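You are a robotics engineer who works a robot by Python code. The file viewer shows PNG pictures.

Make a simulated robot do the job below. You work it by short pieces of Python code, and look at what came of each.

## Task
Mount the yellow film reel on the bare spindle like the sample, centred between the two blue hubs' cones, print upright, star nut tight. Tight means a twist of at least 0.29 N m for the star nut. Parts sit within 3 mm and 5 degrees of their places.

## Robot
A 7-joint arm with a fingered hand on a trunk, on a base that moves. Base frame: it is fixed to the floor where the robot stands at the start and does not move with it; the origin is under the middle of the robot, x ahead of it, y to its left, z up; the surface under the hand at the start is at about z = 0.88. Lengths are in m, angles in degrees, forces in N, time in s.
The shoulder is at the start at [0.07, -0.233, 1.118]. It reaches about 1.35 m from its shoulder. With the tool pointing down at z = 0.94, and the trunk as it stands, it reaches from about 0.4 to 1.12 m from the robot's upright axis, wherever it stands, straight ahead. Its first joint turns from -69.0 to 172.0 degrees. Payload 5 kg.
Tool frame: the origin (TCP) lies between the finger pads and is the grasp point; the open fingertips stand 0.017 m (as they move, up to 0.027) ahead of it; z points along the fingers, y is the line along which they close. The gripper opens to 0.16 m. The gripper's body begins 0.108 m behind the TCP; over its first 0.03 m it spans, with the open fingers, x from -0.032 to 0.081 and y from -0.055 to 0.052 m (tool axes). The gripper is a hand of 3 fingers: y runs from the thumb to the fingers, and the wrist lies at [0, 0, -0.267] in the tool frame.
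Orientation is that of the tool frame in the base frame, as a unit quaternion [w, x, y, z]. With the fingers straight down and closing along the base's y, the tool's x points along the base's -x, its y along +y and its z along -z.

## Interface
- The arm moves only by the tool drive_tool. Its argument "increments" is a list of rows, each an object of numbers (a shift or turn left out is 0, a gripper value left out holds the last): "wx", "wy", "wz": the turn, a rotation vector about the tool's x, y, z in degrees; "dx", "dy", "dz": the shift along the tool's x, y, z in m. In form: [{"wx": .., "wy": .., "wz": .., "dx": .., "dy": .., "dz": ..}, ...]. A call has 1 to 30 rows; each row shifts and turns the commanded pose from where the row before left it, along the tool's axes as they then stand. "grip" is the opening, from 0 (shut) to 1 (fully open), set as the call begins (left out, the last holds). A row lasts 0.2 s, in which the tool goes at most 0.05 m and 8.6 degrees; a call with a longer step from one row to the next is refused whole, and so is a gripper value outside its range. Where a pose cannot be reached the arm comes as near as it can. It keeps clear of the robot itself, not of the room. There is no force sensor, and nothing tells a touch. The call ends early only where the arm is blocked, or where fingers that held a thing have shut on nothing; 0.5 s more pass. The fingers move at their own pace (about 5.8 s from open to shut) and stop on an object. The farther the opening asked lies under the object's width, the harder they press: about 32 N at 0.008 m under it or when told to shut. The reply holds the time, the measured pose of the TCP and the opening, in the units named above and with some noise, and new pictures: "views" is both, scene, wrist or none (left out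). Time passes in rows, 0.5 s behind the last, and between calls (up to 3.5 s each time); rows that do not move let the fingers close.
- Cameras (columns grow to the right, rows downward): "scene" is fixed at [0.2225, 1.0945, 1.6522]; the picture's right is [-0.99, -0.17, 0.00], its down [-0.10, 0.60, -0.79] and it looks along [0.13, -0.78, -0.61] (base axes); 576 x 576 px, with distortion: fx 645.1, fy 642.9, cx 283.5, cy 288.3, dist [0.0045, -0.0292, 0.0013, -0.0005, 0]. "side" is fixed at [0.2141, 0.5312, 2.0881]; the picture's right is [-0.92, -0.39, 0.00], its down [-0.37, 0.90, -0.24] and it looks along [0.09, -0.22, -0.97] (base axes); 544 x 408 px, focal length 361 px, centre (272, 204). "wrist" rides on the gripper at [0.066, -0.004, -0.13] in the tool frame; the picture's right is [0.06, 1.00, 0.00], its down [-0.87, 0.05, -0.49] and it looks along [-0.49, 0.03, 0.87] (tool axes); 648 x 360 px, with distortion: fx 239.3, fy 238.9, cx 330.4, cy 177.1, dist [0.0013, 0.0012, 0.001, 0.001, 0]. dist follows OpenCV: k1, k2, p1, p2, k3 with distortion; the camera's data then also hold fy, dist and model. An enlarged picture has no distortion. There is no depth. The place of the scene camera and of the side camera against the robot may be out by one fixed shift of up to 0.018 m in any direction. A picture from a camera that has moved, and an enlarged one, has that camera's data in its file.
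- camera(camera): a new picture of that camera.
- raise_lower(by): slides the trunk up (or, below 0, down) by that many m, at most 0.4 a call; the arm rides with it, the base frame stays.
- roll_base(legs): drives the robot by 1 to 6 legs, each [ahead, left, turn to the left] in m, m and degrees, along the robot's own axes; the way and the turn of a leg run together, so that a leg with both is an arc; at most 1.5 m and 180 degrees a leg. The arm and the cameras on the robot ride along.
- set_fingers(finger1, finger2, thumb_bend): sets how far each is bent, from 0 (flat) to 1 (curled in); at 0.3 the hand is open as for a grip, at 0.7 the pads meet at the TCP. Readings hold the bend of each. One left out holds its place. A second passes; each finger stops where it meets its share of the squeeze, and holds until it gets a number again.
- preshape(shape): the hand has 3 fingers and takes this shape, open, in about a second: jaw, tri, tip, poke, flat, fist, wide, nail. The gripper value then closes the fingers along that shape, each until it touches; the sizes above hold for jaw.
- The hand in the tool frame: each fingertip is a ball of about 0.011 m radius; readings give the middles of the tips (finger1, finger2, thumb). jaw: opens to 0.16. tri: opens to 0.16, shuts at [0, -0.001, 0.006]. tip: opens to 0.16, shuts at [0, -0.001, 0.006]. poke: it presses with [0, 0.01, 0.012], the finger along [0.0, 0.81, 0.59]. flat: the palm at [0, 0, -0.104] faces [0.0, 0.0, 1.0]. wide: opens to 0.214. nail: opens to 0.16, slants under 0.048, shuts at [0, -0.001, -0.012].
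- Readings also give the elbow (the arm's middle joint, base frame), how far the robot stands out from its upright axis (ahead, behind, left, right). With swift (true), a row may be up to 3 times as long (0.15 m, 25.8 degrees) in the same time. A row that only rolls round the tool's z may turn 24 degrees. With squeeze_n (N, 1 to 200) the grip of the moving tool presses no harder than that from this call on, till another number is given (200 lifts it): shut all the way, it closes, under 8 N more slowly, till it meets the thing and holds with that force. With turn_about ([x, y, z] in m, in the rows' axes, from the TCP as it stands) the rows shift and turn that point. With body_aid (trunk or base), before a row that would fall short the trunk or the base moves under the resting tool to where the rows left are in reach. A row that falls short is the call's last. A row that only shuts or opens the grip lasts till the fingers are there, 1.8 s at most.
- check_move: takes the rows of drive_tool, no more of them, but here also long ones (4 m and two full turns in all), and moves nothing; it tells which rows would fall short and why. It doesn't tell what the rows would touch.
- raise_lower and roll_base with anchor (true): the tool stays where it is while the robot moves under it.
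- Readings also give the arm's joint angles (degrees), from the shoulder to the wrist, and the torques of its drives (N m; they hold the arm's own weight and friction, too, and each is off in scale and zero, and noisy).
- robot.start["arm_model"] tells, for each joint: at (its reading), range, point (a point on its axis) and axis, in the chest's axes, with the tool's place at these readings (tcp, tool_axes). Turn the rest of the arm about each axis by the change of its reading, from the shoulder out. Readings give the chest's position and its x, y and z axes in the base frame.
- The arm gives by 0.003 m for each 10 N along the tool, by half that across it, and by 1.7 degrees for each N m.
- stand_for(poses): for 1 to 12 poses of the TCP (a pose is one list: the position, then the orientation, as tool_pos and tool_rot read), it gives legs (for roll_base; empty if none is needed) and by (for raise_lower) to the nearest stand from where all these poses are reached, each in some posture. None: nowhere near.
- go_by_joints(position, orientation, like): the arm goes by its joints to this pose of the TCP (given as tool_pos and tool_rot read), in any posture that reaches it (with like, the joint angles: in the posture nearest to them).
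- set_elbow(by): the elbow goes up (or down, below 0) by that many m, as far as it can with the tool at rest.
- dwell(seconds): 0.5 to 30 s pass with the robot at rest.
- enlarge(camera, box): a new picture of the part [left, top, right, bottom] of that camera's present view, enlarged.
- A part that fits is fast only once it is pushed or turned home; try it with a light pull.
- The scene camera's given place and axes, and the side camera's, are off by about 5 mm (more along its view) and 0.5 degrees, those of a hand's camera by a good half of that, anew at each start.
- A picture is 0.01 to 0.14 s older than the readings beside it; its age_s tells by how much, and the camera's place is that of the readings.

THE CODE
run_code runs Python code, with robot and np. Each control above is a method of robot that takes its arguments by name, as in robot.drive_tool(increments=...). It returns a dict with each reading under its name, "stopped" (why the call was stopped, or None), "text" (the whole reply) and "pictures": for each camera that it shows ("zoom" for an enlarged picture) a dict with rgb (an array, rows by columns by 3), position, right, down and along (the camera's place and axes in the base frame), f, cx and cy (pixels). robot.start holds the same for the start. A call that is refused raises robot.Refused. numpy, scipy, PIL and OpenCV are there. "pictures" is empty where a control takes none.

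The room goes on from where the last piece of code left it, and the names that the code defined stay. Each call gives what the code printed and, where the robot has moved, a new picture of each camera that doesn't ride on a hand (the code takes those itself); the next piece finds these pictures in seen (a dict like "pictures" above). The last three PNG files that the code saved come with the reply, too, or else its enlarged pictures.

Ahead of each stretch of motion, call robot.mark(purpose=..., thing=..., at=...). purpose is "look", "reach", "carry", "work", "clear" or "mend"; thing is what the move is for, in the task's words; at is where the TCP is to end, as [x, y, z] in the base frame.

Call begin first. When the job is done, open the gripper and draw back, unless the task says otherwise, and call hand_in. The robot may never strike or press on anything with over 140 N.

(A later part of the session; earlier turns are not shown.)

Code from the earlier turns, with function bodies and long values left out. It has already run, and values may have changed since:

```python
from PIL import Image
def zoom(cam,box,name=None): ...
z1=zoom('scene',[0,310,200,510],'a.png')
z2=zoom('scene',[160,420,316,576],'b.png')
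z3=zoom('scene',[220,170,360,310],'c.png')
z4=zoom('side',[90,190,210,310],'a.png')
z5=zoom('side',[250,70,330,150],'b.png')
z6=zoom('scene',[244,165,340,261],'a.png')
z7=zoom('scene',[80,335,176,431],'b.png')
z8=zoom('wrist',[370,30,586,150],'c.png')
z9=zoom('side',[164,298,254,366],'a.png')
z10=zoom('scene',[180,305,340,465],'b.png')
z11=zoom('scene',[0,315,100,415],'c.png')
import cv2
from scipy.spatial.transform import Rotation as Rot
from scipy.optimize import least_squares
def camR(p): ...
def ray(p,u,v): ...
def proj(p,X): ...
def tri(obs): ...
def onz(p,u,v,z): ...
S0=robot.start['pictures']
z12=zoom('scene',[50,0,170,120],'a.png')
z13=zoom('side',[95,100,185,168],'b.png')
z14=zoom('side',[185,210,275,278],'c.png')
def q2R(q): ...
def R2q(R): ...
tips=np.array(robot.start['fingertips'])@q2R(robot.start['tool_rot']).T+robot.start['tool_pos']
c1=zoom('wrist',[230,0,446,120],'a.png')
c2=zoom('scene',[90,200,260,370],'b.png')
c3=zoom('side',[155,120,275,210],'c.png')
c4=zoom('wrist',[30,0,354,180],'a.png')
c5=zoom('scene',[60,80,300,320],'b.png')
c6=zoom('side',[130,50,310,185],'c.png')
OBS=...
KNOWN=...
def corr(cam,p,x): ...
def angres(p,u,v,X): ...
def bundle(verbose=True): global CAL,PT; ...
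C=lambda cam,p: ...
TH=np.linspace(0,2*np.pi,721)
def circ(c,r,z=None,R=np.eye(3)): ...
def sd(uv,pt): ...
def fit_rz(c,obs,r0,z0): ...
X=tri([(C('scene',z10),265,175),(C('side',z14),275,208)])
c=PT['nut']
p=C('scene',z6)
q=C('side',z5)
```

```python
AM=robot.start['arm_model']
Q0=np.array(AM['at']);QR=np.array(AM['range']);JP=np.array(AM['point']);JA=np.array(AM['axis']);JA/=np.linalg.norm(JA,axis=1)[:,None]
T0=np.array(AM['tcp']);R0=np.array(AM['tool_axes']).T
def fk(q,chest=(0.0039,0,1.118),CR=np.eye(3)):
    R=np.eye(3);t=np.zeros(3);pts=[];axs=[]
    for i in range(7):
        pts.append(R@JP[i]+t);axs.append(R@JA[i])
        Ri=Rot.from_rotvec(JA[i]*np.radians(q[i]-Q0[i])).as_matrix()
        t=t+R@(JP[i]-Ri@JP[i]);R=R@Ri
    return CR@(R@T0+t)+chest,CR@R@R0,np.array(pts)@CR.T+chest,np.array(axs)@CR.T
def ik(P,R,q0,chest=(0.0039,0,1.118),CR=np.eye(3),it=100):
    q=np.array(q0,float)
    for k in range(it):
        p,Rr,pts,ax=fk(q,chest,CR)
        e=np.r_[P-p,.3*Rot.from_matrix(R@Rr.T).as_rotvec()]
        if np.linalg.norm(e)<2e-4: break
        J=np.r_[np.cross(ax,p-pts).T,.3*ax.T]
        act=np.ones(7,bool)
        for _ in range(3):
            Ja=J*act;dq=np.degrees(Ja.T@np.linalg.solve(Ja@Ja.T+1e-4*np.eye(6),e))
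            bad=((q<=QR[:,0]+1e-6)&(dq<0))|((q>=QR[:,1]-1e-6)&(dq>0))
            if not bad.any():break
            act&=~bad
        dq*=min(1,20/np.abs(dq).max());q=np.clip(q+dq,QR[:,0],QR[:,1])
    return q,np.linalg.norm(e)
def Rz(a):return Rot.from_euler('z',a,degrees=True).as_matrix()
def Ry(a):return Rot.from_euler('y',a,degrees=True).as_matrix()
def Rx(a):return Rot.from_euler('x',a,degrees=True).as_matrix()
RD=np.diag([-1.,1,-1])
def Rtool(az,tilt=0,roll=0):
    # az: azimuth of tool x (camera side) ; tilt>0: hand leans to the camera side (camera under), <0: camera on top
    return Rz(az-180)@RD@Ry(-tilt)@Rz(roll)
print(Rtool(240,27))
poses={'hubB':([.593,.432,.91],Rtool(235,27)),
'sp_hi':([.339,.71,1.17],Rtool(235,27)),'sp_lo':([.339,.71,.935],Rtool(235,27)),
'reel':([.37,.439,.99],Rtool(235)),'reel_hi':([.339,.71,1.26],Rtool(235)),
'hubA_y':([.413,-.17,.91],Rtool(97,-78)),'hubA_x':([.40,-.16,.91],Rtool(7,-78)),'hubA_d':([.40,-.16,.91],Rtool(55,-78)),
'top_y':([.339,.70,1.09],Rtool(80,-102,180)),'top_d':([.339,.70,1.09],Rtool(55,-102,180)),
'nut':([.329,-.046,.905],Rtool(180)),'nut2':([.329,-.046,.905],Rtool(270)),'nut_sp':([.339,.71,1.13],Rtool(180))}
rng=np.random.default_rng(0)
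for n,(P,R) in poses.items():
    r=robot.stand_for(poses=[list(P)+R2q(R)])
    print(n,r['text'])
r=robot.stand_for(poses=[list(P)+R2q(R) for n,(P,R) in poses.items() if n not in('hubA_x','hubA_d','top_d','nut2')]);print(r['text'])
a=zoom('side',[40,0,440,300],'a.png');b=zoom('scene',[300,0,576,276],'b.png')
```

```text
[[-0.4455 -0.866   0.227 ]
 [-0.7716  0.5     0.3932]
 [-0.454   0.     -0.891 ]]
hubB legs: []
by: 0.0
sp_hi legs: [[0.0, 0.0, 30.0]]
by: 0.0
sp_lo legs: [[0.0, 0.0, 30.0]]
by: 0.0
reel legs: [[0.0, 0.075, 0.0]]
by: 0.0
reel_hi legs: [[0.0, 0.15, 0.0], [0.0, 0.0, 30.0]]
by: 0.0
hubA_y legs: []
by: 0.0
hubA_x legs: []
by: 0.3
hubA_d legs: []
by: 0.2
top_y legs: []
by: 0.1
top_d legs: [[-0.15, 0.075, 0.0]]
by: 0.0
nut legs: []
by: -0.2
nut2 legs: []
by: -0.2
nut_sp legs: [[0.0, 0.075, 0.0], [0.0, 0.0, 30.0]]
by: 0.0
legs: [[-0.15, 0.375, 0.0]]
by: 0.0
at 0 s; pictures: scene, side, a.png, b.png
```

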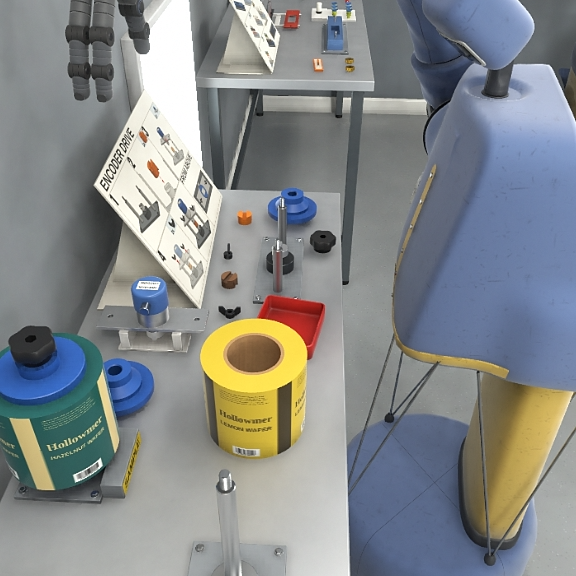

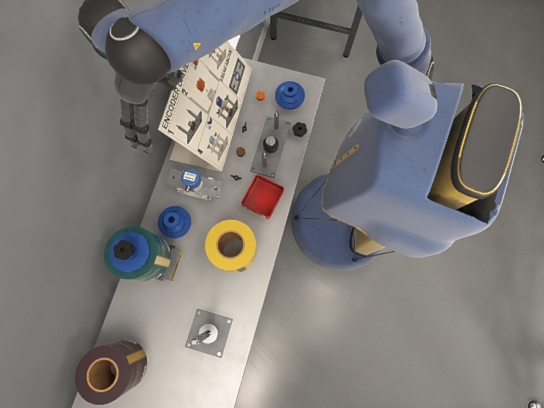

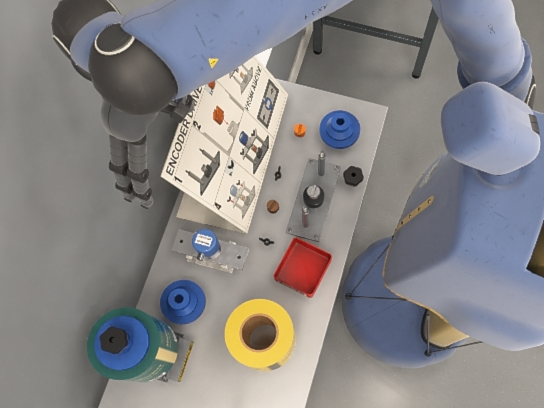

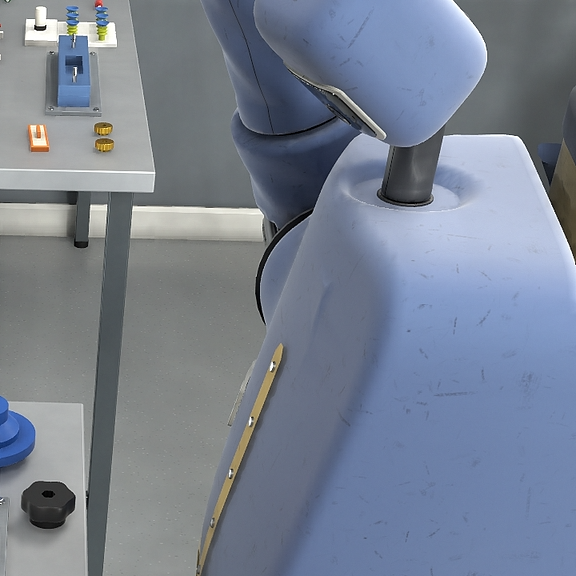

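```python
import time
def sols(P,R,base,n=24,seed=0):
    x,y,h,z=base;CR=Rz(h);ch=np.array([x,y,z])+CR@[.005,0,0]
    rg=np.random.default_rng(seed);out=[]
    for i in range(n):
        q,e=ik(np.array(P),R,QR[:,0]+(QR[:,1]-QR[:,0])*rg.uniform(.15,.85,7),ch,CR,it=40)
        if e<1e-3:
            m=np.minimum(q-QR[:,0],QR[:,1]-q);pts=fk(q,ch,CR)[2]
            out.append((m.min(),q,pts[3],pts[4]))
    return sorted(out,key=lambda a:-a[0])
t=time.time()
for base in [(-.2,.5,0,1.3)]:
    print(base)
    for n,(P,R) in poses.items():
        s=sols(P,R,base,16)
        print(n,len(s))
        for m,q,e,w_ in s[:5]: print('   ',round(m),np.round(q),np.round(e,2),np.round(w_,2))
print(time.time()-t)
```

```text
(-0.2, 0.5, 0, 1.3)
hubB 7
    34 [  98.   40. -111.  110.  -47.   -5.   12.] [ 0.32 -0.07  1.35] [0.51 0.29 1.23]
    27 [ 88.  42. -96. 109. -57.  -9.   9.] [ 0.31 -0.08  1.28] [0.51 0.29 1.23]
    6 [ 117.   29. -141.  111.  -23.    0.   22.] [0.33 0.02 1.51] [0.5  0.3  1.23]
    6 [ 65.  39. -62. 107. -78. -18.   2.] [ 0.29 -0.06  1.12] [0.52 0.28 1.23]
    2 [ 62.  37. -58. 106. -82. -20.   2.] [ 0.29 -0.05  1.1 ] [0.53 0.28 1.23]
sp_hi 3
    16 [ 137.   10. -111.  128.  -40.    4.   68.] [0.26 0.2  1.7 ] [0.24 0.57 1.49]
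    15 [ 146.    6. -121.  129.  -27.    6.   70.] [0.2  0.25 1.76] [0.24 0.57 1.49]
    7 [108.  13. -81. 127. -77.  -2.  63.] [0.4  0.18 1.48] [0.25 0.58 1.49]
sp_lo 3
    16 [ 122.   -2. -128.  128.  -29.  -19.   65.] [0.36 0.32 1.58] [0.27 0.59 1.26]
    11 [ 88.  12. -93. 126. -73. -27.  56.] [0.43 0.19 1.28] [0.28 0.59 1.26]
    5 [ 83.  12. -88. 126. -79. -28.  55.] [0.42 0.19 1.23] [0.29 0.59 1.26]
reel 2
    14 [ 130.   18. -133.  129.  -46.   13.   46.] [0.3  0.12 1.63] [0.35 0.43 1.35]
    6 [ 106.   30. -103.  128.  -78.    8.   42.] [0.36 0.02 1.43] [0.36 0.44 1.35]
code10:24: RuntimeWarning: divide by zero encountered in scalar divide
  dq*=min(1,20/np.abs(dq).max());q=np.clip(q+dq,QR[:,0],QR[:,1])
reel_hi 3
    25 [ 140.    2. -106.  107.  -59.   44.   55.] [0.24 0.28 1.73] [0.28 0.69 1.6 ]
    18 [ 152.   -2. -119.  109.  -37.   49.   63.] [0.15 0.32 1.79] [0.28 0.68 1.59]
    5 [128.   3. -92. 105. -79.  37.  50.] [0.32 0.27 1.65] [0.28 0.7  1.6 ]
hubA_y 5
    0 [  98.   69. -147.   62.  -20.  103.  114.] [ 0.1  -0.25  1.3 ] [ 0.4  -0.4   1.04]
    0 [  43.   71.  -74.   56.   52.  115. -163.] [ 0.03 -0.25  1.15] [ 0.36 -0.41  0.93]
    0 [  52.   73.  -87.   57.   46.  111. -172.] [ 0.03 -0.26  1.18] [ 0.35 -0.41  0.95]
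    0 [  52.   73.  -87.   57.   46.  110. -172.] [ 0.03 -0.26  1.18] [ 0.35 -0.41  0.95]
    0 [  52.   73.  -87.   57.   46.  110. -172.] [ 0.03 -0.26  1.18] [ 0.35 -0.41  0.95]
hubA_x 5
    27 [-35.  36.  41. 117. -30.  -0. 139.] [-0.35 -0.08  0.92] [ 0.05 -0.2   0.98]
    3 [  0.  12.  67. 113. -81. -15. 125.] [-0.11  0.12  0.76] [ 0.05 -0.22  0.96]
    0 [ 149.  147. -137.  116.  -36.   -1.  137.] [-0.34 -0.06  0.9 ] [ 0.05 -0.2   0.98]
    0 [  2.  11.  68. 113. -84. -17. 125.] [-0.09  0.13  0.76] [ 0.05 -0.22  0.96]
    0 [141.  72. 141. 114.  69. -11. 172.] [-0.01 -0.27  1.4 ] [ 0.05 -0.22  0.98]
hubA_d 10
    27 [-39.  71.  26.  88. -37.  56. 129.] [-0.21 -0.27  1.15] [ 0.19 -0.38  1.04]
    7 [  62.   94. -107.   89.   26.   58.  165.] [-0.14 -0.3   1.29] [ 0.16 -0.37  1.  ]
    4 [ -61.  110.  -18.   82.   79.   41. -168.] [ 0.04 -0.27  1.36] [ 0.16 -0.4   0.97]
    4 [ -60.  109.  -17.   82.   77.   41. -168.] [ 0.04 -0.27  1.35] [ 0.16 -0.4   0.97]
    3 [ -59.  108.  -17.   83.   75.   43. -169.] [ 0.03 -0.27  1.35] [ 0.16 -0.4   0.97]
top_y 10
    15 [  84.   32. -129.  129.   47.   -3.  -30.] [ 0.36 -0.01  1.23] [0.28 0.35 1.01]
    15 [  78.   35. -121.  129.   40.   -2.  -32.] [ 0.33 -0.03  1.19] [0.28 0.35 1.01]
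    15 [  71.   38. -111.  129.   32.   -1.  -33.] [ 0.3  -0.05  1.14] [0.28 0.35 1.01]
    15 [ 18.  26. -40. 129. -28.  -1. -44.] [0.06 0.05 0.82] [0.28 0.35 1.01]
    15 [ 18.  26. -40. 129. -28.  -1. -44.] [0.06 0.05 0.82] [0.28 0.35 1.01]
top_d 9
    8 [  69.   26. -122.  136.   67.  -26.  -62.] [0.35 0.05 1.09] [0.16 0.41 0.98]
    7 [  53.   32. -103.  137.   49.  -24.  -63.] [0.26 0.   1.  ] [0.16 0.41 0.98]
    7 [-10.  -5. -21. 137. -40. -24. -72.] [-0.19  0.33  0.74] [0.15 0.42 0.98]
    7 [ 41.  33. -89. 137.  37. -24. -64.] [ 0.2  -0.01  0.93] [0.16 0.41 0.98]
    7 [  2.  15. -40. 137. -11. -23. -69.] [-0.08  0.14  0.75] [0.16 0.42 0.98]
nut 9
    21 [-30. 113.   8. 123. -60.   4.  42.] [ 0.02 -0.25  1.48] [ 0.32 -0.04  1.27]
    20 [-32. 110.  13. 123. -64.   3.  42.] [ 0.01 -0.26  1.45] [ 0.33 -0.04  1.27]
    11 [101. -12. 107. 123.  72.   1.  71.] [0.42 0.35 1.4 ] [ 0.33 -0.05  1.27]
    1 [135.  14. 146. 125.  15.  10.  59.] [0.27 0.11 1.66] [ 0.31 -0.04  1.26]
    0 [ 103.   82. -110.  122.  -84.   -2.   39.] [-0.02 -0.29  1.31] [ 0.33 -0.05  1.27]
nut2 13
    21 [-32. 110.  12. 123. -63.   3. -48.] [ 0.01 -0.26  1.45] [ 0.33 -0.04  1.27]
    20 [-29. 127.  -4. 124. -42.   8. -44.] [ 0.07 -0.19  1.57] [ 0.32 -0.04  1.27]
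    19 [117.  -4. 125. 124.  49.   6. -23.] [0.38 0.28 1.54] [ 0.32 -0.04  1.27]
    18 [117.  -5. 125. 124.  49.   6. -23.] [0.38 0.28 1.54] [ 0.32 -0.04  1.27]
    18 [-33. 108.  15. 123. -66.   3. -49.] [ 0.   -0.26  1.44] [ 0.33 -0.04  1.27]
nut_sp 2
    23 [ 132.   -0. -110.  112.  -55.   31.  115.] [0.3  0.31 1.67] [0.29 0.69 1.48]
    20 [ 138.   -3. -116.  113.  -44.   34.  118.] [0.26 0.33 1.71] [0.29 0.69 1.48]
1.9160432815551758
at 0 s; pictures: none, as the robot has not moved
```

```python
from scipy.spatial.transform import Slerp
KX=[np.array([[0,-a[2],a[1]],[a[2],0,-a[0]],[-a[1],a[0],0]]) for a in JA];KX2=[k@k for k in KX];I3=np.eye(3)
def fk(q,chest=(0.0039,0,1.118),CR=I3):
    R=I3;t=np.zeros(3);pts=np.zeros((7,3));axs=np.zeros((7,3));d=np.radians(np.array(q)-Q0);s=np.sin(d);c=1-np.cos(d)
    for i in range(7):
        pts[i]=R@JP[i]+t;axs[i]=R@JA[i]
        R=R@(I3+s[i]*KX[i]+c[i]*KX2[i]);t=pts[i]-R@JP[i]
    return CR@(R@T0+t)+chest,CR@R@R0,pts@CR.T+chest,axs@CR.T
QM=QR.mean(1);QH=(QR[:,1]-QR[:,0])/2
def ikn(P,R,q,ch,CR,it=3):
    q=q.copy()
    for k in range(it):
        p,Rr,pts,ax=fk(q,ch,CR);E=R@Rr.T
        e=np.r_[P-p,.15*np.array([E[2,1]-E[1,2],E[0,2]-E[2,0],E[1,0]-E[0,1]])]
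        J=np.r_[np.cross(ax,p-pts).T,.3*ax.T];Jp=J.T@np.linalg.inv(J@J.T+1e-4*np.eye(6))
        g=np.exp(-(q-QR[:,0])/15)-np.exp(-(QR[:,1]-q)/15)
        n=(np.eye(7)-Jp@J)@g*8;n*=min(1,1.5/(np.abs(n).max()+1e-9))
        q=q+np.degrees(Jp@e)+n
    return q,np.linalg.norm(e),pts
def simpath(W,base,q=Q0,verbose=False):
    x,y,h,z=base;CR=Rz(h);ch=np.array([x,y,z])+CR@[.005,0,0]
    q=np.array(q,float);P0,Ra,_,_=fk(q,ch,CR);out=[]
    for n,P,R in W:
        P=np.array(P);rv=Rot.from_matrix(Ra.T@R).as_rotvec()
        N=int(max(2,np.linalg.norm(P-P0)/.08,np.linalg.norm(rv)/.3));mm=99
        for s in np.arange(1,N+1)/N:
            q,e,pts=ikn(P0+(P-P0)*s,Ra@Rot.from_rotvec(rv*s).as_matrix(),q,ch,CR)
            m=np.minimum(q-QR[:,0],QR[:,1]-q).min()-(99 if e>.01 else 0);mm=min(mm,m)
        out.append(mm if n!='pre' else m)
        if verbose:print(n,round(mm),np.round(q),np.round(pts[3],2),np.round(pts[4],2))
        P0,Ra=P,R
    return np.array(out)
def mkW(aA=20,aT=55,aS=235):
    return [('pre',[.55,.38,1.15],Rtool(235,27)),('hubB',[.593,.432,.91],Rtool(235,27)),('up',[.53,.42,1.15],Rtool(235,27)),
('sp_hi',[.339,.71,1.17],Rtool(aS,27)),('sp_lo',[.339,.71,.935],Rtool(aS,27)),('o',[.3,.6,1.1],Rtool(aS,20)),
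('reel',[.37,.439,.99],Rtool(200)),('r2',[.37,.5,1.26],Rtool(200)),('reel_hi',[.339,.71,1.26],Rtool(200)),('reel_lo',[.339,.71,1.04],Rtool(200)),
('m',[.3,.3,1.15],Rtool(100,-20)),('preA',[.3,-.2,1.0],Rtool(aA,-78)),
('hubA',[.40,-.16,.91],Rtool(aA,-78)),('upA',[.38,-.16,1.15],Rtool(aA,-78)),('fl',[.36,.25,1.2],Rtool((aA+aT)/2,-90,-90)),
('top_hi',[.339,.70,1.18],Rtool(aT,-102,180)),('top',[.339,.70,1.08],Rtool(aT,-102,180)),('b',[.25,.55,1.15],Rtool(aT,-90,180)),('m',[.3,.2,1.15],Rtool(200,40)),
('nut',[.329,-.046,.905],Rtool(180)),('nut_u',[.329,-.046,1.15],Rtool(180)),('nut_sp',[.339,.71,1.15],Rtool(270))]
t=time.time();res=[]
W=mkW()
rg=np.random.default_rng(1)
while time.time()-t<50:
    b=(rg.uniform(-.45,-.1),rg.uniform(.2,.75),rg.uniform(-10,50),rg.uniform(1.1,1.5));aA=rg.uniform(10,35);aT=rg.uniform(35,75)
    o=simpath(mkW(aA,aT),b);res.append((o.min(),o.mean(),b,aA,aT))
res.sort(key=lambda a:-a[0]);print(len(res))
for r in res[:15]:print(round(r[0]),round(r[1]),np.round(r[2],2),round(r[3]),round(r[4]))
simpath(mkW(*res[0][3:]),res[0][2],verbose=True)
```

```text
1188
4 16 [-0.42  0.46 -7.93  1.48] 11 43
1 17 [-0.37  0.53 -9.61  1.46] 11 54
1 14 [-0.42  0.37 -2.68  1.39] 12 51
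-1 16 [-0.37  0.47 -4.12  1.31] 30 75
-1 16 [-0.38  0.42  3.91  1.44] 20 74
-1 16 [-0.41  0.35 10.19  1.45] 16 62
-1 15 [-0.39  0.48 -3.37  1.38] 18 54
-1 14 [-0.41  0.4  -7.95  1.36] 34 56
-1 14 [-0.45  0.4  -0.02  1.3 ] 34 54
-2 16 [-0.38  0.48 -2.11  1.35] 24 72
-2 15 [-0.44  0.43 -2.83  1.33] 27 64
-2 15 [-0.4   0.48 -1.36  1.39] 17 40
-2 14 [-0.41  0.4  -4.38  1.34] 17 46
-3 16 [-0.42  0.52 -7.2   1.29] 23 73
-3 15 [-0.28  0.47 -5.73  1.44] 31 74
pre 4 [ 108.   16. -126.   79.  -34.   20.   11.] [0.12 0.02 1.63] [0.43 0.26 1.46]
hubB 22 [  87.    7. -124.   58.  -31.   16.    1.] [0.17 0.11 1.43] [0.48 0.31 1.23]
up 27 [ 102.   18. -114.   81.  -44.   13.    7.] [0.13 0.01 1.59] [0.42 0.3  1.47]
sp_hi 24 [ 103.    1. -105.   95.  -51.   -3.   33.] [0.17 0.17 1.6 ] [0.25 0.58 1.49]
sp_lo 21 [  86.   -2. -114.   87.  -41.  -14.   23.] [0.18 0.2  1.44] [0.27 0.57 1.26]
o 26 [  99.    8. -107.  103.  -55.   -5.   32.] [0.16 0.1  1.56] [0.24 0.5  1.44]
reel 18 [  95.    8. -115.   84.  -66.    7.   49.] [0.17 0.1  1.51] [0.36 0.44 1.35]
r2 12 [ 115.    3. -112.   86.  -72.   27.   54.] [0.13 0.15 1.71] [0.33 0.51 1.61]
reel_hi 7 [ 117.  -16. -112.   72.  -69.   34.   62.] [0.12 0.34 1.71] [0.29 0.72 1.61]
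reel_lo 4 [ 102.  -19. -120.   71.  -61.   22.   64.] [0.16 0.36 1.57] [0.3  0.71 1.39]
m 16 [ 101.   36. -106.  104.  -63.   19.  143.] [ 0.04 -0.14  1.56] [0.29 0.19 1.49]
preA 5 [  53.   77. -100.   97.   33.    1.  167.] [-0.33 -0.33  1.38] [-0.05 -0.27  1.08]
hubA 5 [ 47.  63. -94.  83.  32.   1. 167.] [-0.24 -0.29  1.29] [ 0.05 -0.23  0.99]
upA 4 [ 55.  79. -83. 105.  14.  -6. 168.] [-0.34 -0.34  1.41] [ 0.04 -0.24  1.22]
fl 22 [ 56.  58. -89. 122.  28. -21.  58.] [-0.18 -0.27  1.3 ] [0.06 0.06 1.18]
top_hi 23 [ 55.  16. -99. 105.  43. -20. -47.] [0.04 0.04 1.16] [0.1  0.45 1.08]
top 38 [ 48.  15. -99.  96.  45. -11. -47.] [0.01 0.05 1.11] [0.09 0.45 0.99]
b 20 [ 53.  35. -99. 124.  35. -26. -48.] [-0.04 -0.13  1.19] [0.01 0.29 1.12]
m 11 [ 91.  56. -98. 127. -51. -30.  33.] [-0.1  -0.27  1.48] [0.12 0.09 1.43]
nut 18 [  85.   46. -110.   84.  -66.   -1.   31.] [-0.02 -0.21  1.44] [ 0.33 -0.05  1.27]
nut_u 5 [ 107.   48. -114.   92.  -79.   11.   35.] [-0.05 -0.23  1.58] [ 0.32 -0.03  1.51]
nut_sp 5 [ 111.  -18. -118.   74.  -61.   29.   -4.] [0.14 0.35 1.66] [0.29 0.71 1.5 ]
at 0 s; pictures: none, as the robot has not moved
```

```python
t=time.time();res=[]
while time.time()-t<15:
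    b=(rg.uniform(-.4,-.1),rg.uniform(.3,.8),rg.uniform(-10,40),rg.uniform(1.1,1.53))
    o=simpath(mkW()[:10],b);res.append((o[1:].min(),o.mean(),b))
res.sort(key=lambda a:-a[0]);print(len(res))
for r in res[:12]:print(round(r[0]),round(r[1]),np.round(r[2],2))
qs=np.array([95,30,-110,100,-55,15,120.])
t=time.time();res=[]
while time.time()-t<25:
    b=(rg.uniform(-.5,-.1),rg.uniform(.1,.75),rg.uniform(-30,30),rg.uniform(1.1,1.53));aA=rg.uniform(10,35);aT=rg.uniform(20,75)
    o=simpath(mkW(aA,aT)[10:20],b,qs);res.append((o[1:].min(),o.mean(),b,aA,aT))
res.sort(key=lambda a:-a[0]);print(len(res))
for r in res[:15]:print(round(r[0]),round(r[1]),np.round(r[2],2),round(r[3]),round(r[4]))
simpath(mkW(*res[0][3:])[10:],res[0][2],qs,verbose=True)
a=zoom('side',[344,100,544,408],'a.png')
```

```text
935
16 20 [-0.19  0.32 14.45  1.23]
16 22 [-0.25  0.42  2.64  1.3 ]
15 22 [-0.21  0.36  8.53  1.21]
15 21 [-0.27  0.52 -5.52  1.45]
15 22 [-0.3   0.48 -1.4   1.43]
15 21 [-0.23  0.44  2.69  1.52]
15 19 [-0.19  0.32 13.98  1.43]
15 20 [-0.21  0.34 13.33  1.25]
15 22 [-0.28  0.41  4.59  1.5 ]
15 20 [-0.23  0.37 11.9   1.45]
14 22 [-0.22  0.46 -4.36  1.24]
14 21 [-0.29  0.54 -3.89  1.3 ]
1300
18 26 [ -0.46   0.56 -23.49   1.37] 34 73
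17 25 [ -0.47   0.55 -27.59   1.37] 32 60
17 25 [ -0.47   0.5  -29.61   1.51] 25 75
16 24 [ -0.49   0.5  -19.49   1.43] 31 58
15 23 [ -0.43   0.49 -22.94   1.51] 22 53
14 20 [ -0.45   0.41 -25.09   1.49] 19 40
14 23 [ -0.47   0.4  -15.38   1.5 ] 32 72
14 20 [ -0.41   0.52 -20.34   1.49] 28 29
13 20 [ -0.34   0.43 -29.12   1.48] 18 53
13 17 [ -0.32   0.32 -26.91   1.5 ] 17 47
13 21 [ -0.38   0.32 -26.25   1.52] 30 62
12 19 [ -0.42   0.25 -16.27   1.5 ] 17 69
12 17 [ -0.35   0.26 -22.01   1.49] 34 66
12 21 [ -0.43   0.43 -24.31   1.44] 24 54
11 22 [ -0.46   0.59 -22.07   1.24] 31 72
m 17 [ 109.   19. -108.   86.  -67.   36.  128.] [-0.07 -0.02  1.54] [0.28 0.22 1.49]
preA 18 [ 61.  57. -77.  69. -11.  43. 154.] [-0.39 -0.21  1.22] [-0.   -0.33  1.1 ]
hubA 21 [ 60.  42. -76.  52. -13.  45. 148.] [-0.27 -0.16  1.16] [ 0.1  -0.29  1.01]
upA 19 [ 68.  53. -67.  71. -26.  35. 153.] [-0.34 -0.21  1.25] [ 0.08 -0.3   1.25]
fl 32 [ 70.  46. -81.  99.  -4.  24.  75.] [-0.27 -0.18  1.24] [ 0.12 -0.01  1.21]
top_hi 35 [ 72.  12. -98.  93.  18.  19. -15.] [-0.03  0.03  1.2 ] [0.21 0.37 1.11]
top 34 [  66.   11. -100.   87.   20.   24.  -19.] [-0.05  0.05  1.14] [0.2  0.38 1.02]
b 36 [  78.   30. -102.  108.    8.   18.  -16.] [-0.14 -0.11  1.26] [0.12 0.22 1.16]
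m 27 [ 106.   41. -105.  113.  -46.  -10.   27.] [-0.23 -0.17  1.49] [0.09 0.11 1.43]
nut 18 [  96.   23. -121.   64.  -66.   18.   19.] [-0.08 -0.07  1.41] [ 0.32 -0.02  1.26]
nut_u 8 [ 114.   22. -124.   66.  -76.   30.   17.] [-0.1  -0.05  1.56] [ 0.32 -0.    1.5 ]
nut_sp -5 [ 122.  -28. -118.   66.  -59.   43.  -15.] [0.01 0.42 1.62] [0.28 0.73 1.49]
at 0 s; pictures: a.png
```

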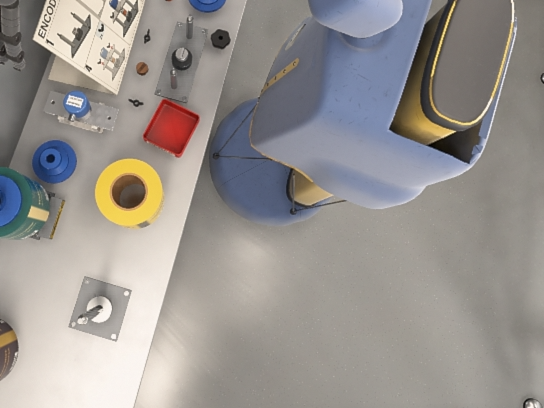

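```python
simpath(mkW()[:10],(-.3,.48,0,1.118),verbose=True)
robot.mark(purpose='reach',thing='lower blue hub',at=[0.293,0.728,1.351])
r=robot.roll_base(legs=[[-0.30,0.48,0]])
print(r['text']);ST=r
w1=robot.camera(camera='wrist')['pictures']['wrist']
Image.fromarray(w1['rgb']).resize((1296,720),Image.LANCZOS).save('a.png')
print({a:b for a,b in r['pictures']['scene'].items() if a!='rgb'})
```

```text
pre 5 [ 138.   33. -124.   96.  -50.   34.   19.] [ 0.11 -0.03  1.47] [0.41 0.27 1.45]
hubB 25 [ 118.   31. -122.   97.  -43.   16.   18.] [ 0.22 -0.01  1.34] [0.48 0.31 1.22]
up 27 [ 133.   33. -114.   98.  -57.   30.   20.] [ 0.14 -0.03  1.44] [0.39 0.3  1.45]
sp_hi 28 [136.  14. -99. 108. -55.  23.  53.] [0.16 0.15 1.51] [0.21 0.57 1.47]
sp_lo 27 [ 122.   11. -108.  117.  -49.    1.   55.] [0.25 0.18 1.4 ] [0.24 0.58 1.26]
o 25 [ 135.   22. -102.  119.  -57.   24.   53.] [0.15 0.07 1.5 ] [0.2  0.49 1.42]
reel 17 [ 131.   23. -117.  112.  -67.   32.   67.] [0.18 0.06 1.46] [0.32 0.44 1.34]
r2 10 [ 152.   11. -122.   92.  -74.   60.   52.] [0.06 0.17 1.6 ] [0.29 0.53 1.58]
reel_hi 13 [ 151.   -6. -117.   80.  -69.   66.   64.] [0.06 0.34 1.59] [0.25 0.72 1.57]
reel_lo 19 [ 135.   -2. -112.   96.  -60.   42.   80.] [0.18 0.3  1.51] [0.28 0.7  1.38]
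time_s: 3.3
tool_pos: [0.2936, 0.7311, 1.3519]
tool_rot: [-0.002, 0.0, 1.0, 0.0]
gripper_width: 0.1599
shape: jaw
bend: [0.3, 0.3, 0.3]
fingertips: [[0.0152, 0.0898, 0.0061], [-0.0145, 0.089, 0.006], [-0.0003, -0.0922, 0.0053]]
joint angles: [158.3, -12.6, -120.0, 69.7, -83.7, 77.3, 66.4]
joint torques: [27.39, 22.04, 2.48, -16.68, -0.26, 1.23, -0.2]
elbow: [-0.0138, 0.4036, 1.6152]
trunk travel left (down, up): [-0.508, 0.432]
robot x, y, heading: [-0.301, 0.4832, 0.3]
stands out: [0.651, 0.28, 0.351, 0.317]
chest position: [-0.2954, 0.4799, 1.1172]
chest axes: [[1.0, 0.0025, -0.0035], [-0.0025, 1.0, 0.0009], [0.0035, -0.0009, 1.0]]
{'position': array([0.2225, 1.0945, 1.6522]), 'right': array([-0.9856, -0.1691,  0.    ]), 'down': array([-0.1033,  0.6019, -0.7918]), 'along': array([ 0.1339, -0.7804, -0.6107]), 'f': 645.1, 'cx': 283.5, 'cy': 288.3, 'fy': 642.9, 'dist': array([ 0.0045, -0.0292,  0.0013, -0.0005,  0.    ]), 'model': 'radial', 'age_s': 0.072}
at 3 s; pictures: scene, side, a.png
```

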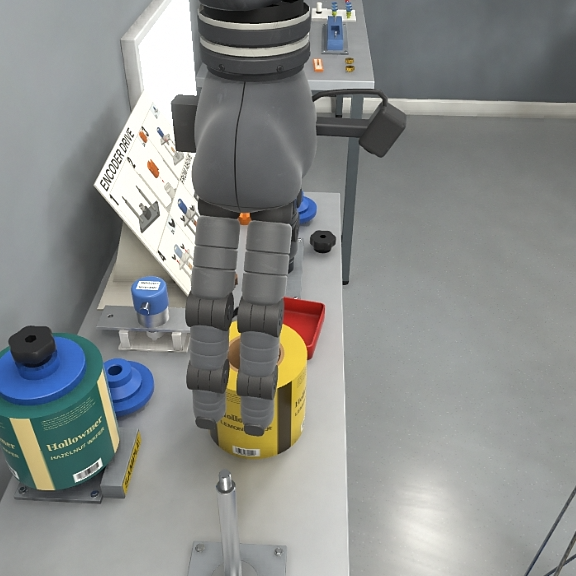

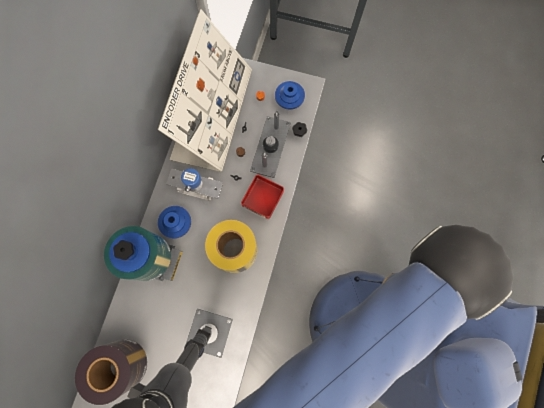

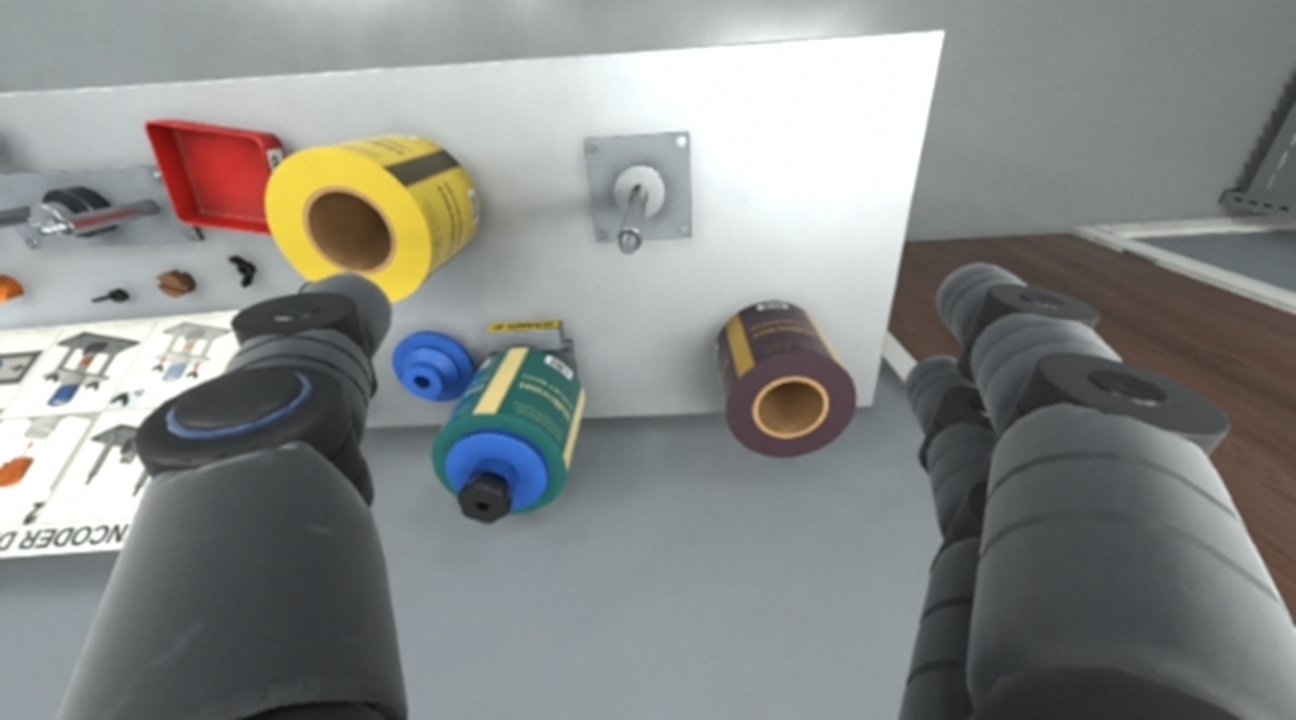

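```python
d1=zoom('wrist',[252,56,387,131],'a.png')
d2=zoom('wrist',[150,155,348,265],'b.png')
d3=zoom('wrist',[40,50,256,170],'c.png')
for d in (w1,d1,d2,d3):print(d['position'],d['along'],d['right'])
```

```text
[0.2291 0.7274 1.4798] [ 0.489   0.033  -0.8717] [-0.065   0.9979  0.0013]
[0.2291 0.7274 1.4798] [ 0.489   0.033  -0.8717] [-0.065   0.9979  0.0013]
[0.2291 0.7274 1.4798] [ 0.489   0.033  -0.8717] [-0.065   0.9979  0.0013]
[0.2291 0.7274 1.4798] [ 0.489   0.033  -0.8717] [-0.065   0.9979  0.0013]
at 3 s; pictures: a.png, b.png, c.png
```

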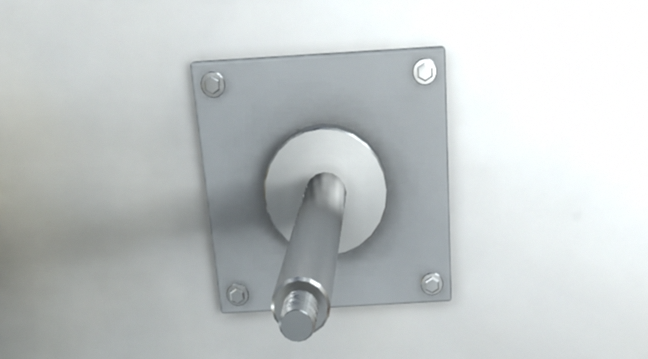

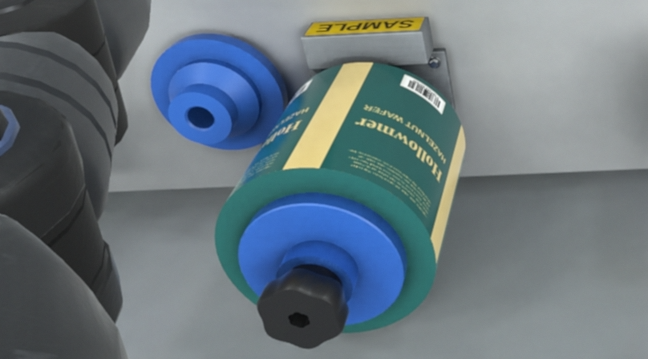

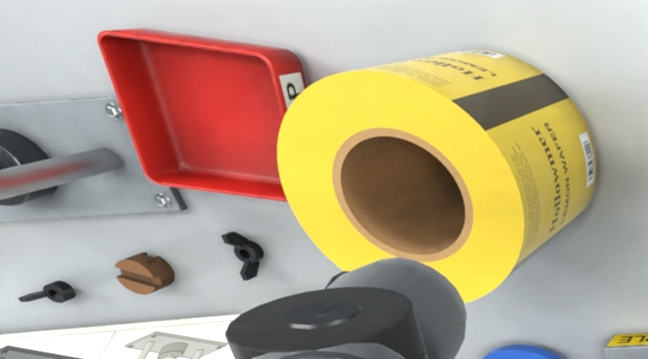

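```python
d4=zoom('scene',[150,280,320,450],'a.png')
d5=zoom('scene',[140,0,420,280],'b.png')
d6=zoom('side',[100,185,260,305],'c.png')
Rt=q2R(ST['tool_rot']);Pt=np.array(ST['tool_pos'])
tips1=np.array([[.015,.0905,.006],[-.015,.0905,.006],[0,-.092,.005]])@Rt.T+Pt
print(proj(C('scene',d4),tips1))
for pt in [[-.035,0,-.104],[-.035,0,-.14],[-.05,0,-.14],[-.035,-.05,-.14],[.066,-.004,-.13],[.081,0,-.13],[0,0,-.167]]:
    print(pt,proj(C('scene',d5),Rt@pt+Pt))
```

```text
[[ 355.8997  439.5746]
 [ 198.608   418.0515]
 [ 449.4638 -118.7567]]
[-0.035, 0, -0.104] [[131.5954 366.2063]]
[-0.035, 0, -0.14] [[122.4377 257.4109]]
[-0.05, 0, -0.14] [[ 73.7126 253.7313]]
[-0.035, -0.05, -0.14] [[164.8889 194.8493]]
[0.066, -0.004, -0.13] [[462.7131 309.3642]]
[0.081, 0, -0.13] [[513.7488 319.5088]]
[0, 0, -0.167] [[235.6803 175.3227]]
at 3 s; pictures: a.png, b.png, c.png
```

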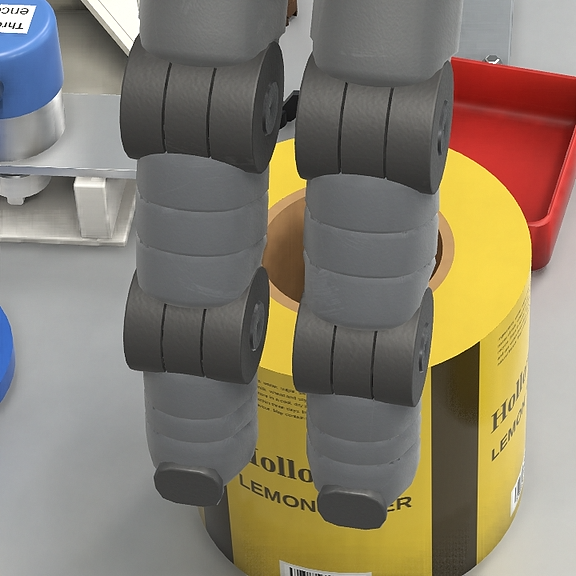

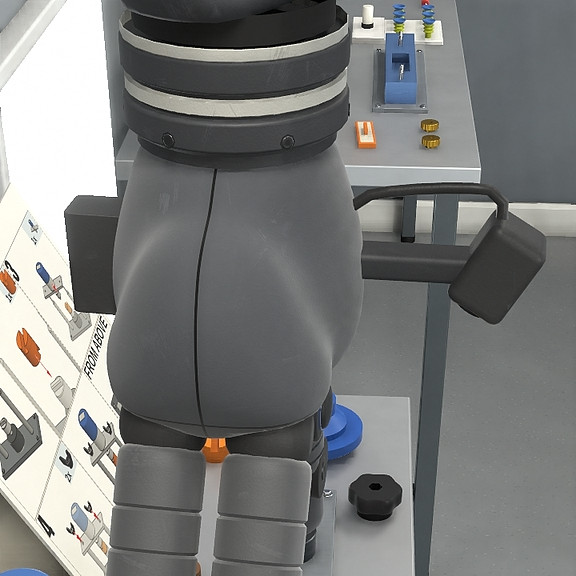

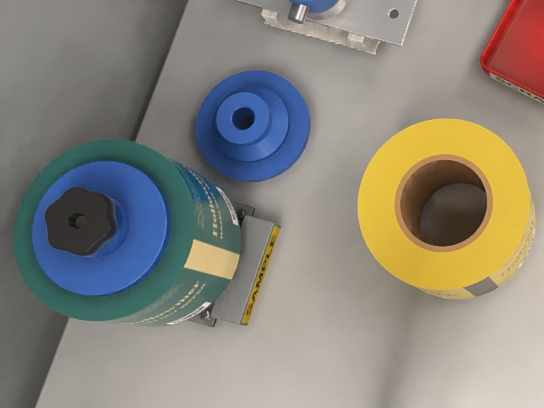

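```python
OBS['sp_top'].append(('wrist',d1,296.5,325.5))
OBS['bolt1'].append(('wrist',d1,236,295.5));OBS['bolt2'].append(('wrist',d1,212,85))
OBS['bolt3']=[('side',z9,332.5,337),('wrist',d1,425,72)];OBS['bolt4']=[('side',z9,149,281),('wrist',d1,432,285)]
OBS['hubB'].append(('wrist',d2,200,117));OBS['snut'].append(('wrist',d2,298.5,320))
OBS['wing1'].append(('wrist',d3,243,253))
OBS['reel']=[('scene',z10,265.5,174),('side',z14,275,208),('wrist',d3,403,195)]
KNOWN+=[('scene',d4,362,458,tips1[0]),('scene',d4,201,436,tips1[1])]
bundle()
for i in range(4):
    r=robot.camera(camera='wrist');print(r.get('tool_pos'),r.get('tool_rot'),r['pictures']['wrist']['position'],r.get('joint torques'))
print(r['text'])
```

```text
16.841018972286246 [[ 0.0001 -0.0026  0.0051]
 [ 0.0064  0.0017  0.0068]
 [ 0.0013  0.0017  0.0001]
 [-0.0021 -0.0038 -0.001 ]
 [-0.0006 -0.001   0.0054]
 [ 0.0009  0.0032  0.    ]
 [-0.0058 -0.0088  0.0016]]
sp_top [0.3402 0.7078 1.118 ] [np.float64(0.2), np.float64(0.1), np.float64(0.4)]
bolt1 [0.3951 0.6647 0.8944] [np.float64(0.1), np.float64(0.1), np.float64(0.5)]
bolt2 [0.2961 0.6527 0.8941] [np.float64(0.1), np.float64(0.2), np.float64(0.8)]
hubA [ 0.4138 -0.1558  0.9416] [np.float64(0.0), np.float64(0.1)]
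hubB [0.5922 0.4319 0.9424] [np.float64(0.2), np.float64(0.9), np.float64(1.4), np.float64(0.3), np.float64(1.1)]
nut [ 0.3302 -0.0423  0.9113] [np.float64(0.2), np.float64(0.4)]
snut [0.613  0.5701 1.1285] [np.float64(0.2), np.float64(0.2), np.float64(0.1), np.float64(0.9)]
tcorner [ 0.3194 -0.2829  0.8817] [np.float64(0.0), np.float64(0.0)]
hole1 [0.5068 0.28   0.9302] [np.float64(0.4), np.float64(0.4), np.float64(1.1)]
hole2 [0.6558 0.298  0.9294] [np.float64(0.1), np.float64(0.4), np.float64(0.8)]
pc1 [0.4938 0.2494 0.9293] [np.float64(0.1), np.float64(0.1), np.float64(0.1)]
pc2 [0.4865 0.3065 0.9289] [np.float64(0.1), np.float64(0.2), np.float64(0.3)]
pc3 [0.669  0.3286 0.9283] [np.float64(0.0), np.float64(0.4), np.float64(0.5)]
pc4 [0.6759 0.272  0.9292] [np.float64(0.3), np.float64(0.6), np.float64(1.0)]
wing1 [0.4688 0.2073 0.8919] [np.float64(0.4), np.float64(1.2), np.float64(1.3), np.float64(0.3)]
b_tl [0.6764 0.228  1.1452] [np.float64(0.5), np.float64(1.4), np.float64(1.4)]
b_tr [ 0.7395 -0.1886  1.1439] [np.float64(0.3), np.float64(0.8)]
b_br [ 0.5892 -0.209   0.8865] [np.float64(0.4), np.float64(0.4), np.float64(0.9)]
b_bl [0.5248 0.2041 0.8889] [np.float64(0.1), np.float64(0.2), np.float64(0.8)]
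b_x [0.6139 0.075  1.0076] [np.float64(0.7), np.float64(1.4), np.float64(2.1)]
bolt3 [0.2844 0.7521 0.8933] [np.float64(0.2), np.float64(0.4)]
bolt4 [0.3834 0.7639 0.8943] [np.float64(0.2), np.float64(0.4)]
reel [0.3707 0.4386 1.0215] [np.float64(0.3), np.float64(0.3), np.float64(1.8)]
[np.float64(1.9), np.float64(0.1), np.float64(0.8), np.float64(0.6), np.float64(1.5), np.float64(0.3), np.float64(1.0)]
None None [0.2291 0.7274 1.4798] None
None None [0.2291 0.7274 1.4798] None
None None [0.2291 0.7274 1.4798] None
None None [0.2291 0.7274 1.4798] None
taken
at 3 s; pictures: none, as the robot has not moved
```

```python
def sph(p,X,r):
    o=np.array(p['position']);d=X-o;L=np.linalg.norm(d);d/=L
    a=np.cross(d,[0.3,0.2,1]);a/=np.linalg.norm(a);b=np.cross(d,a)
    return X-d*r*r/L+(np.outer(np.cos(TH),a)+np.outer(np.sin(TH),b))*r*np.sqrt(1-r*r/L/L)
def overlay(p,curves,name,s=2,col=(255,0,0)):
    im=cv2.resize(np.ascontiguousarray(p['rgb']),None,fx=s,fy=s,interpolation=cv2.INTER_CUBIC)
    for cu in curves:
        uv=(proj(p,cu)+.0)*s
        for u,v in (uv[::8] if len(uv)>100 else uv):
            if abs(u)<1e4 and abs(v)<1e4: cv2.circle(im,(int(round(u)),int(round(v))),1,col,-1)
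    Image.fromarray(im).save(name)
e1=zoom('wrist',[100,120,226,190]);e2=zoom('wrist',[420,120,582,210])
overlay(C('wrist',e1),[sph(C('wrist',e1),tips1[2],.0115)],'a.png')
overlay(C('wrist',e2),[sph(C('wrist',e2),tips1[i],.011) for i in (0,1)],'b.png')
```

```text
at 3 s; pictures: a.png, b.png
```

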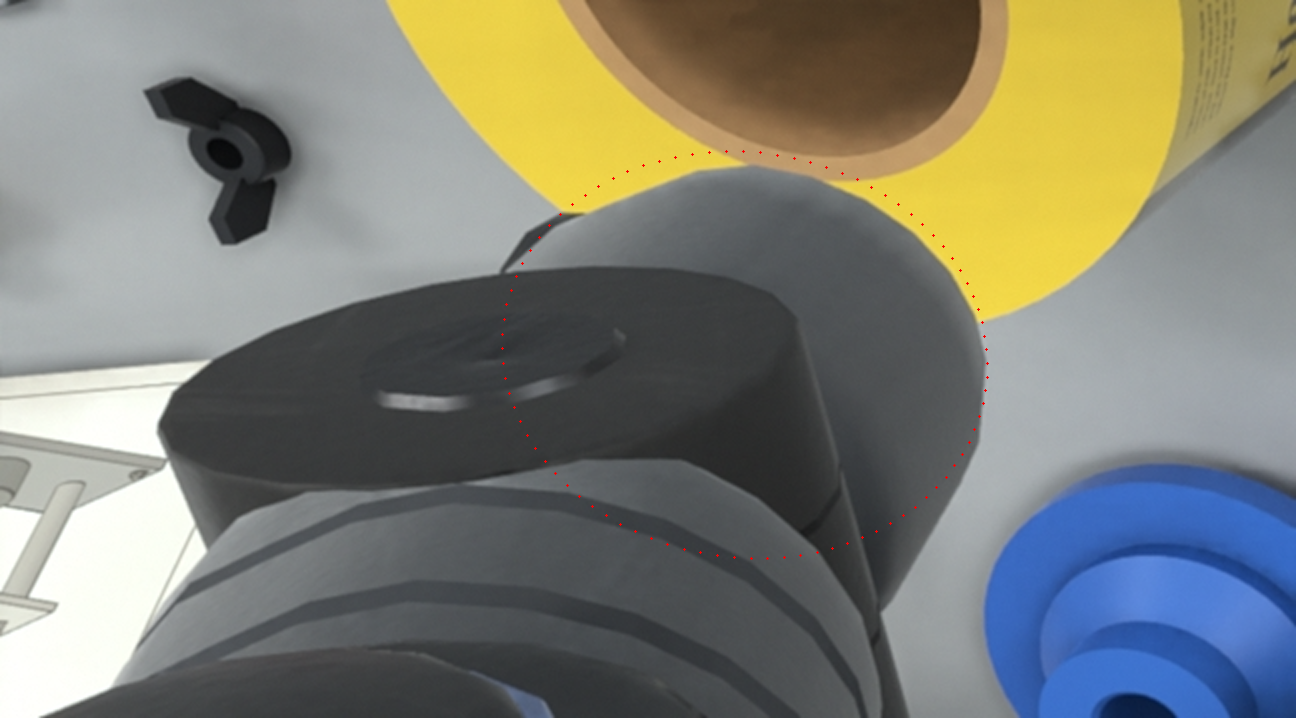

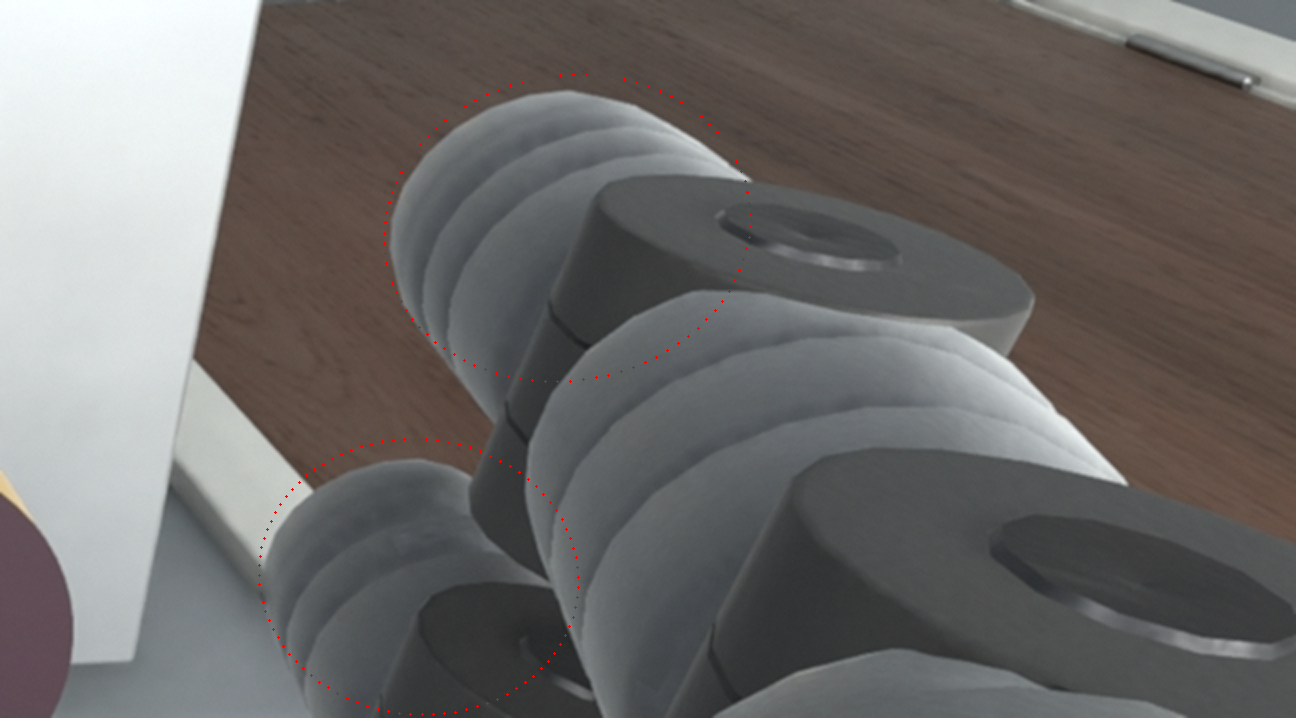

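```python
def intool(p,u,v,x,P,R):
    o,d=ray(p,u,v);o=R.T@(o-P);d=R.T@d;return o+d*(x-o[0])/d[0]
print('j2',intool(C('scene',d4),444,128,.0285,Pt,Rt),'j3',intool(C('scene',d4),426,345,.0275,Pt,Rt))
print('f j3',intool(C('wrist',w1),520,150,.0275,Pt,Rt),'j2',intool(C('wrist',w1),564,193,.0285,Pt,Rt))
print('t j3',intool(C('wrist',w1),148,157,.013,Pt,Rt),'j2',intool(C('wrist',w1),119,202,.015,Pt,Rt))
lab=[tri([(C('scene',z1),*a),(C('wrist',d2),*b)])[0] for a,b in [((291,498),(428,60)),((358,505),(423,31)),((398,341),(302,36))]];print(np.array(lab))
enc=tri([(C('scene',c2),198,289),(C('wrist',c1),370,231),(C('side',c3),160,256)]);print(enc)
post1=tri([(C('scene',z6),229,197),(C('side',z5),205,213)]);post2=tri([(C('scene',z3),236,287),(C('side',c3),495,147)]);print(post1,post2)
pl=[onz(C('side',z5),u,v,.888) for u,v in [(155,236),(275,265)]];print(pl,[onz(C('side',z5),u,v,.892) for u,v in [(165,249),(259,273)]])
org=tri([(C('scene',z3),101,183),(C('side',z5),122,125)]);print(org)
print([onz(C('side',S0['side']),u,v,.91) for u,v in [(256,175),(285,186),(270,219),(241,204)]],onz(C('side',S0['side']),102,375,1.02))
```

```text
j2 [ 0.0285  0.081  -0.0671] j3 [ 0.0275  0.0932 -0.0285]
f j3 [ 0.0275  0.0798 -0.0266] j2 [ 0.0285  0.0669 -0.063 ]
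t j3 [ 0.013 -0.083 -0.025] j2 [ 0.015  -0.0679 -0.0609]
[[0.5421 0.6139 0.9183]
 [0.5119 0.6123 0.9209]
 [0.5288 0.5124 0.9127]]
(array([0.5815, 0.2885, 0.9992]), array([0.0003, 0.0005, 0.0007]))
(array([ 0.4127, -0.023 ,  1.006 ]), array([0.0003, 0.0003])) (array([0.3953, 0.125 , 1.005 ]), array([0., 0.]))
[array([ 0.4609, -0.052 ,  0.888 ]), array([ 0.3732, -0.0641,  0.888 ])] [array([ 0.4496, -0.0435,  0.892 ]), array([ 0.3808, -0.052 ,  0.892 ])]
(array([ 0.5149, -0.1188,  0.8983]), array([0.0002, 0.0002]))
[array([0.4056, 0.1773, 0.91  ]), array([0.2988, 0.1754, 0.91  ]), array([0.3018, 0.3011, 0.91  ]), array([0.4117, 0.2911, 0.91  ])] [0.5486 0.8986 1.02  ]
at 3 s; pictures: none, as the robot has not moved
```

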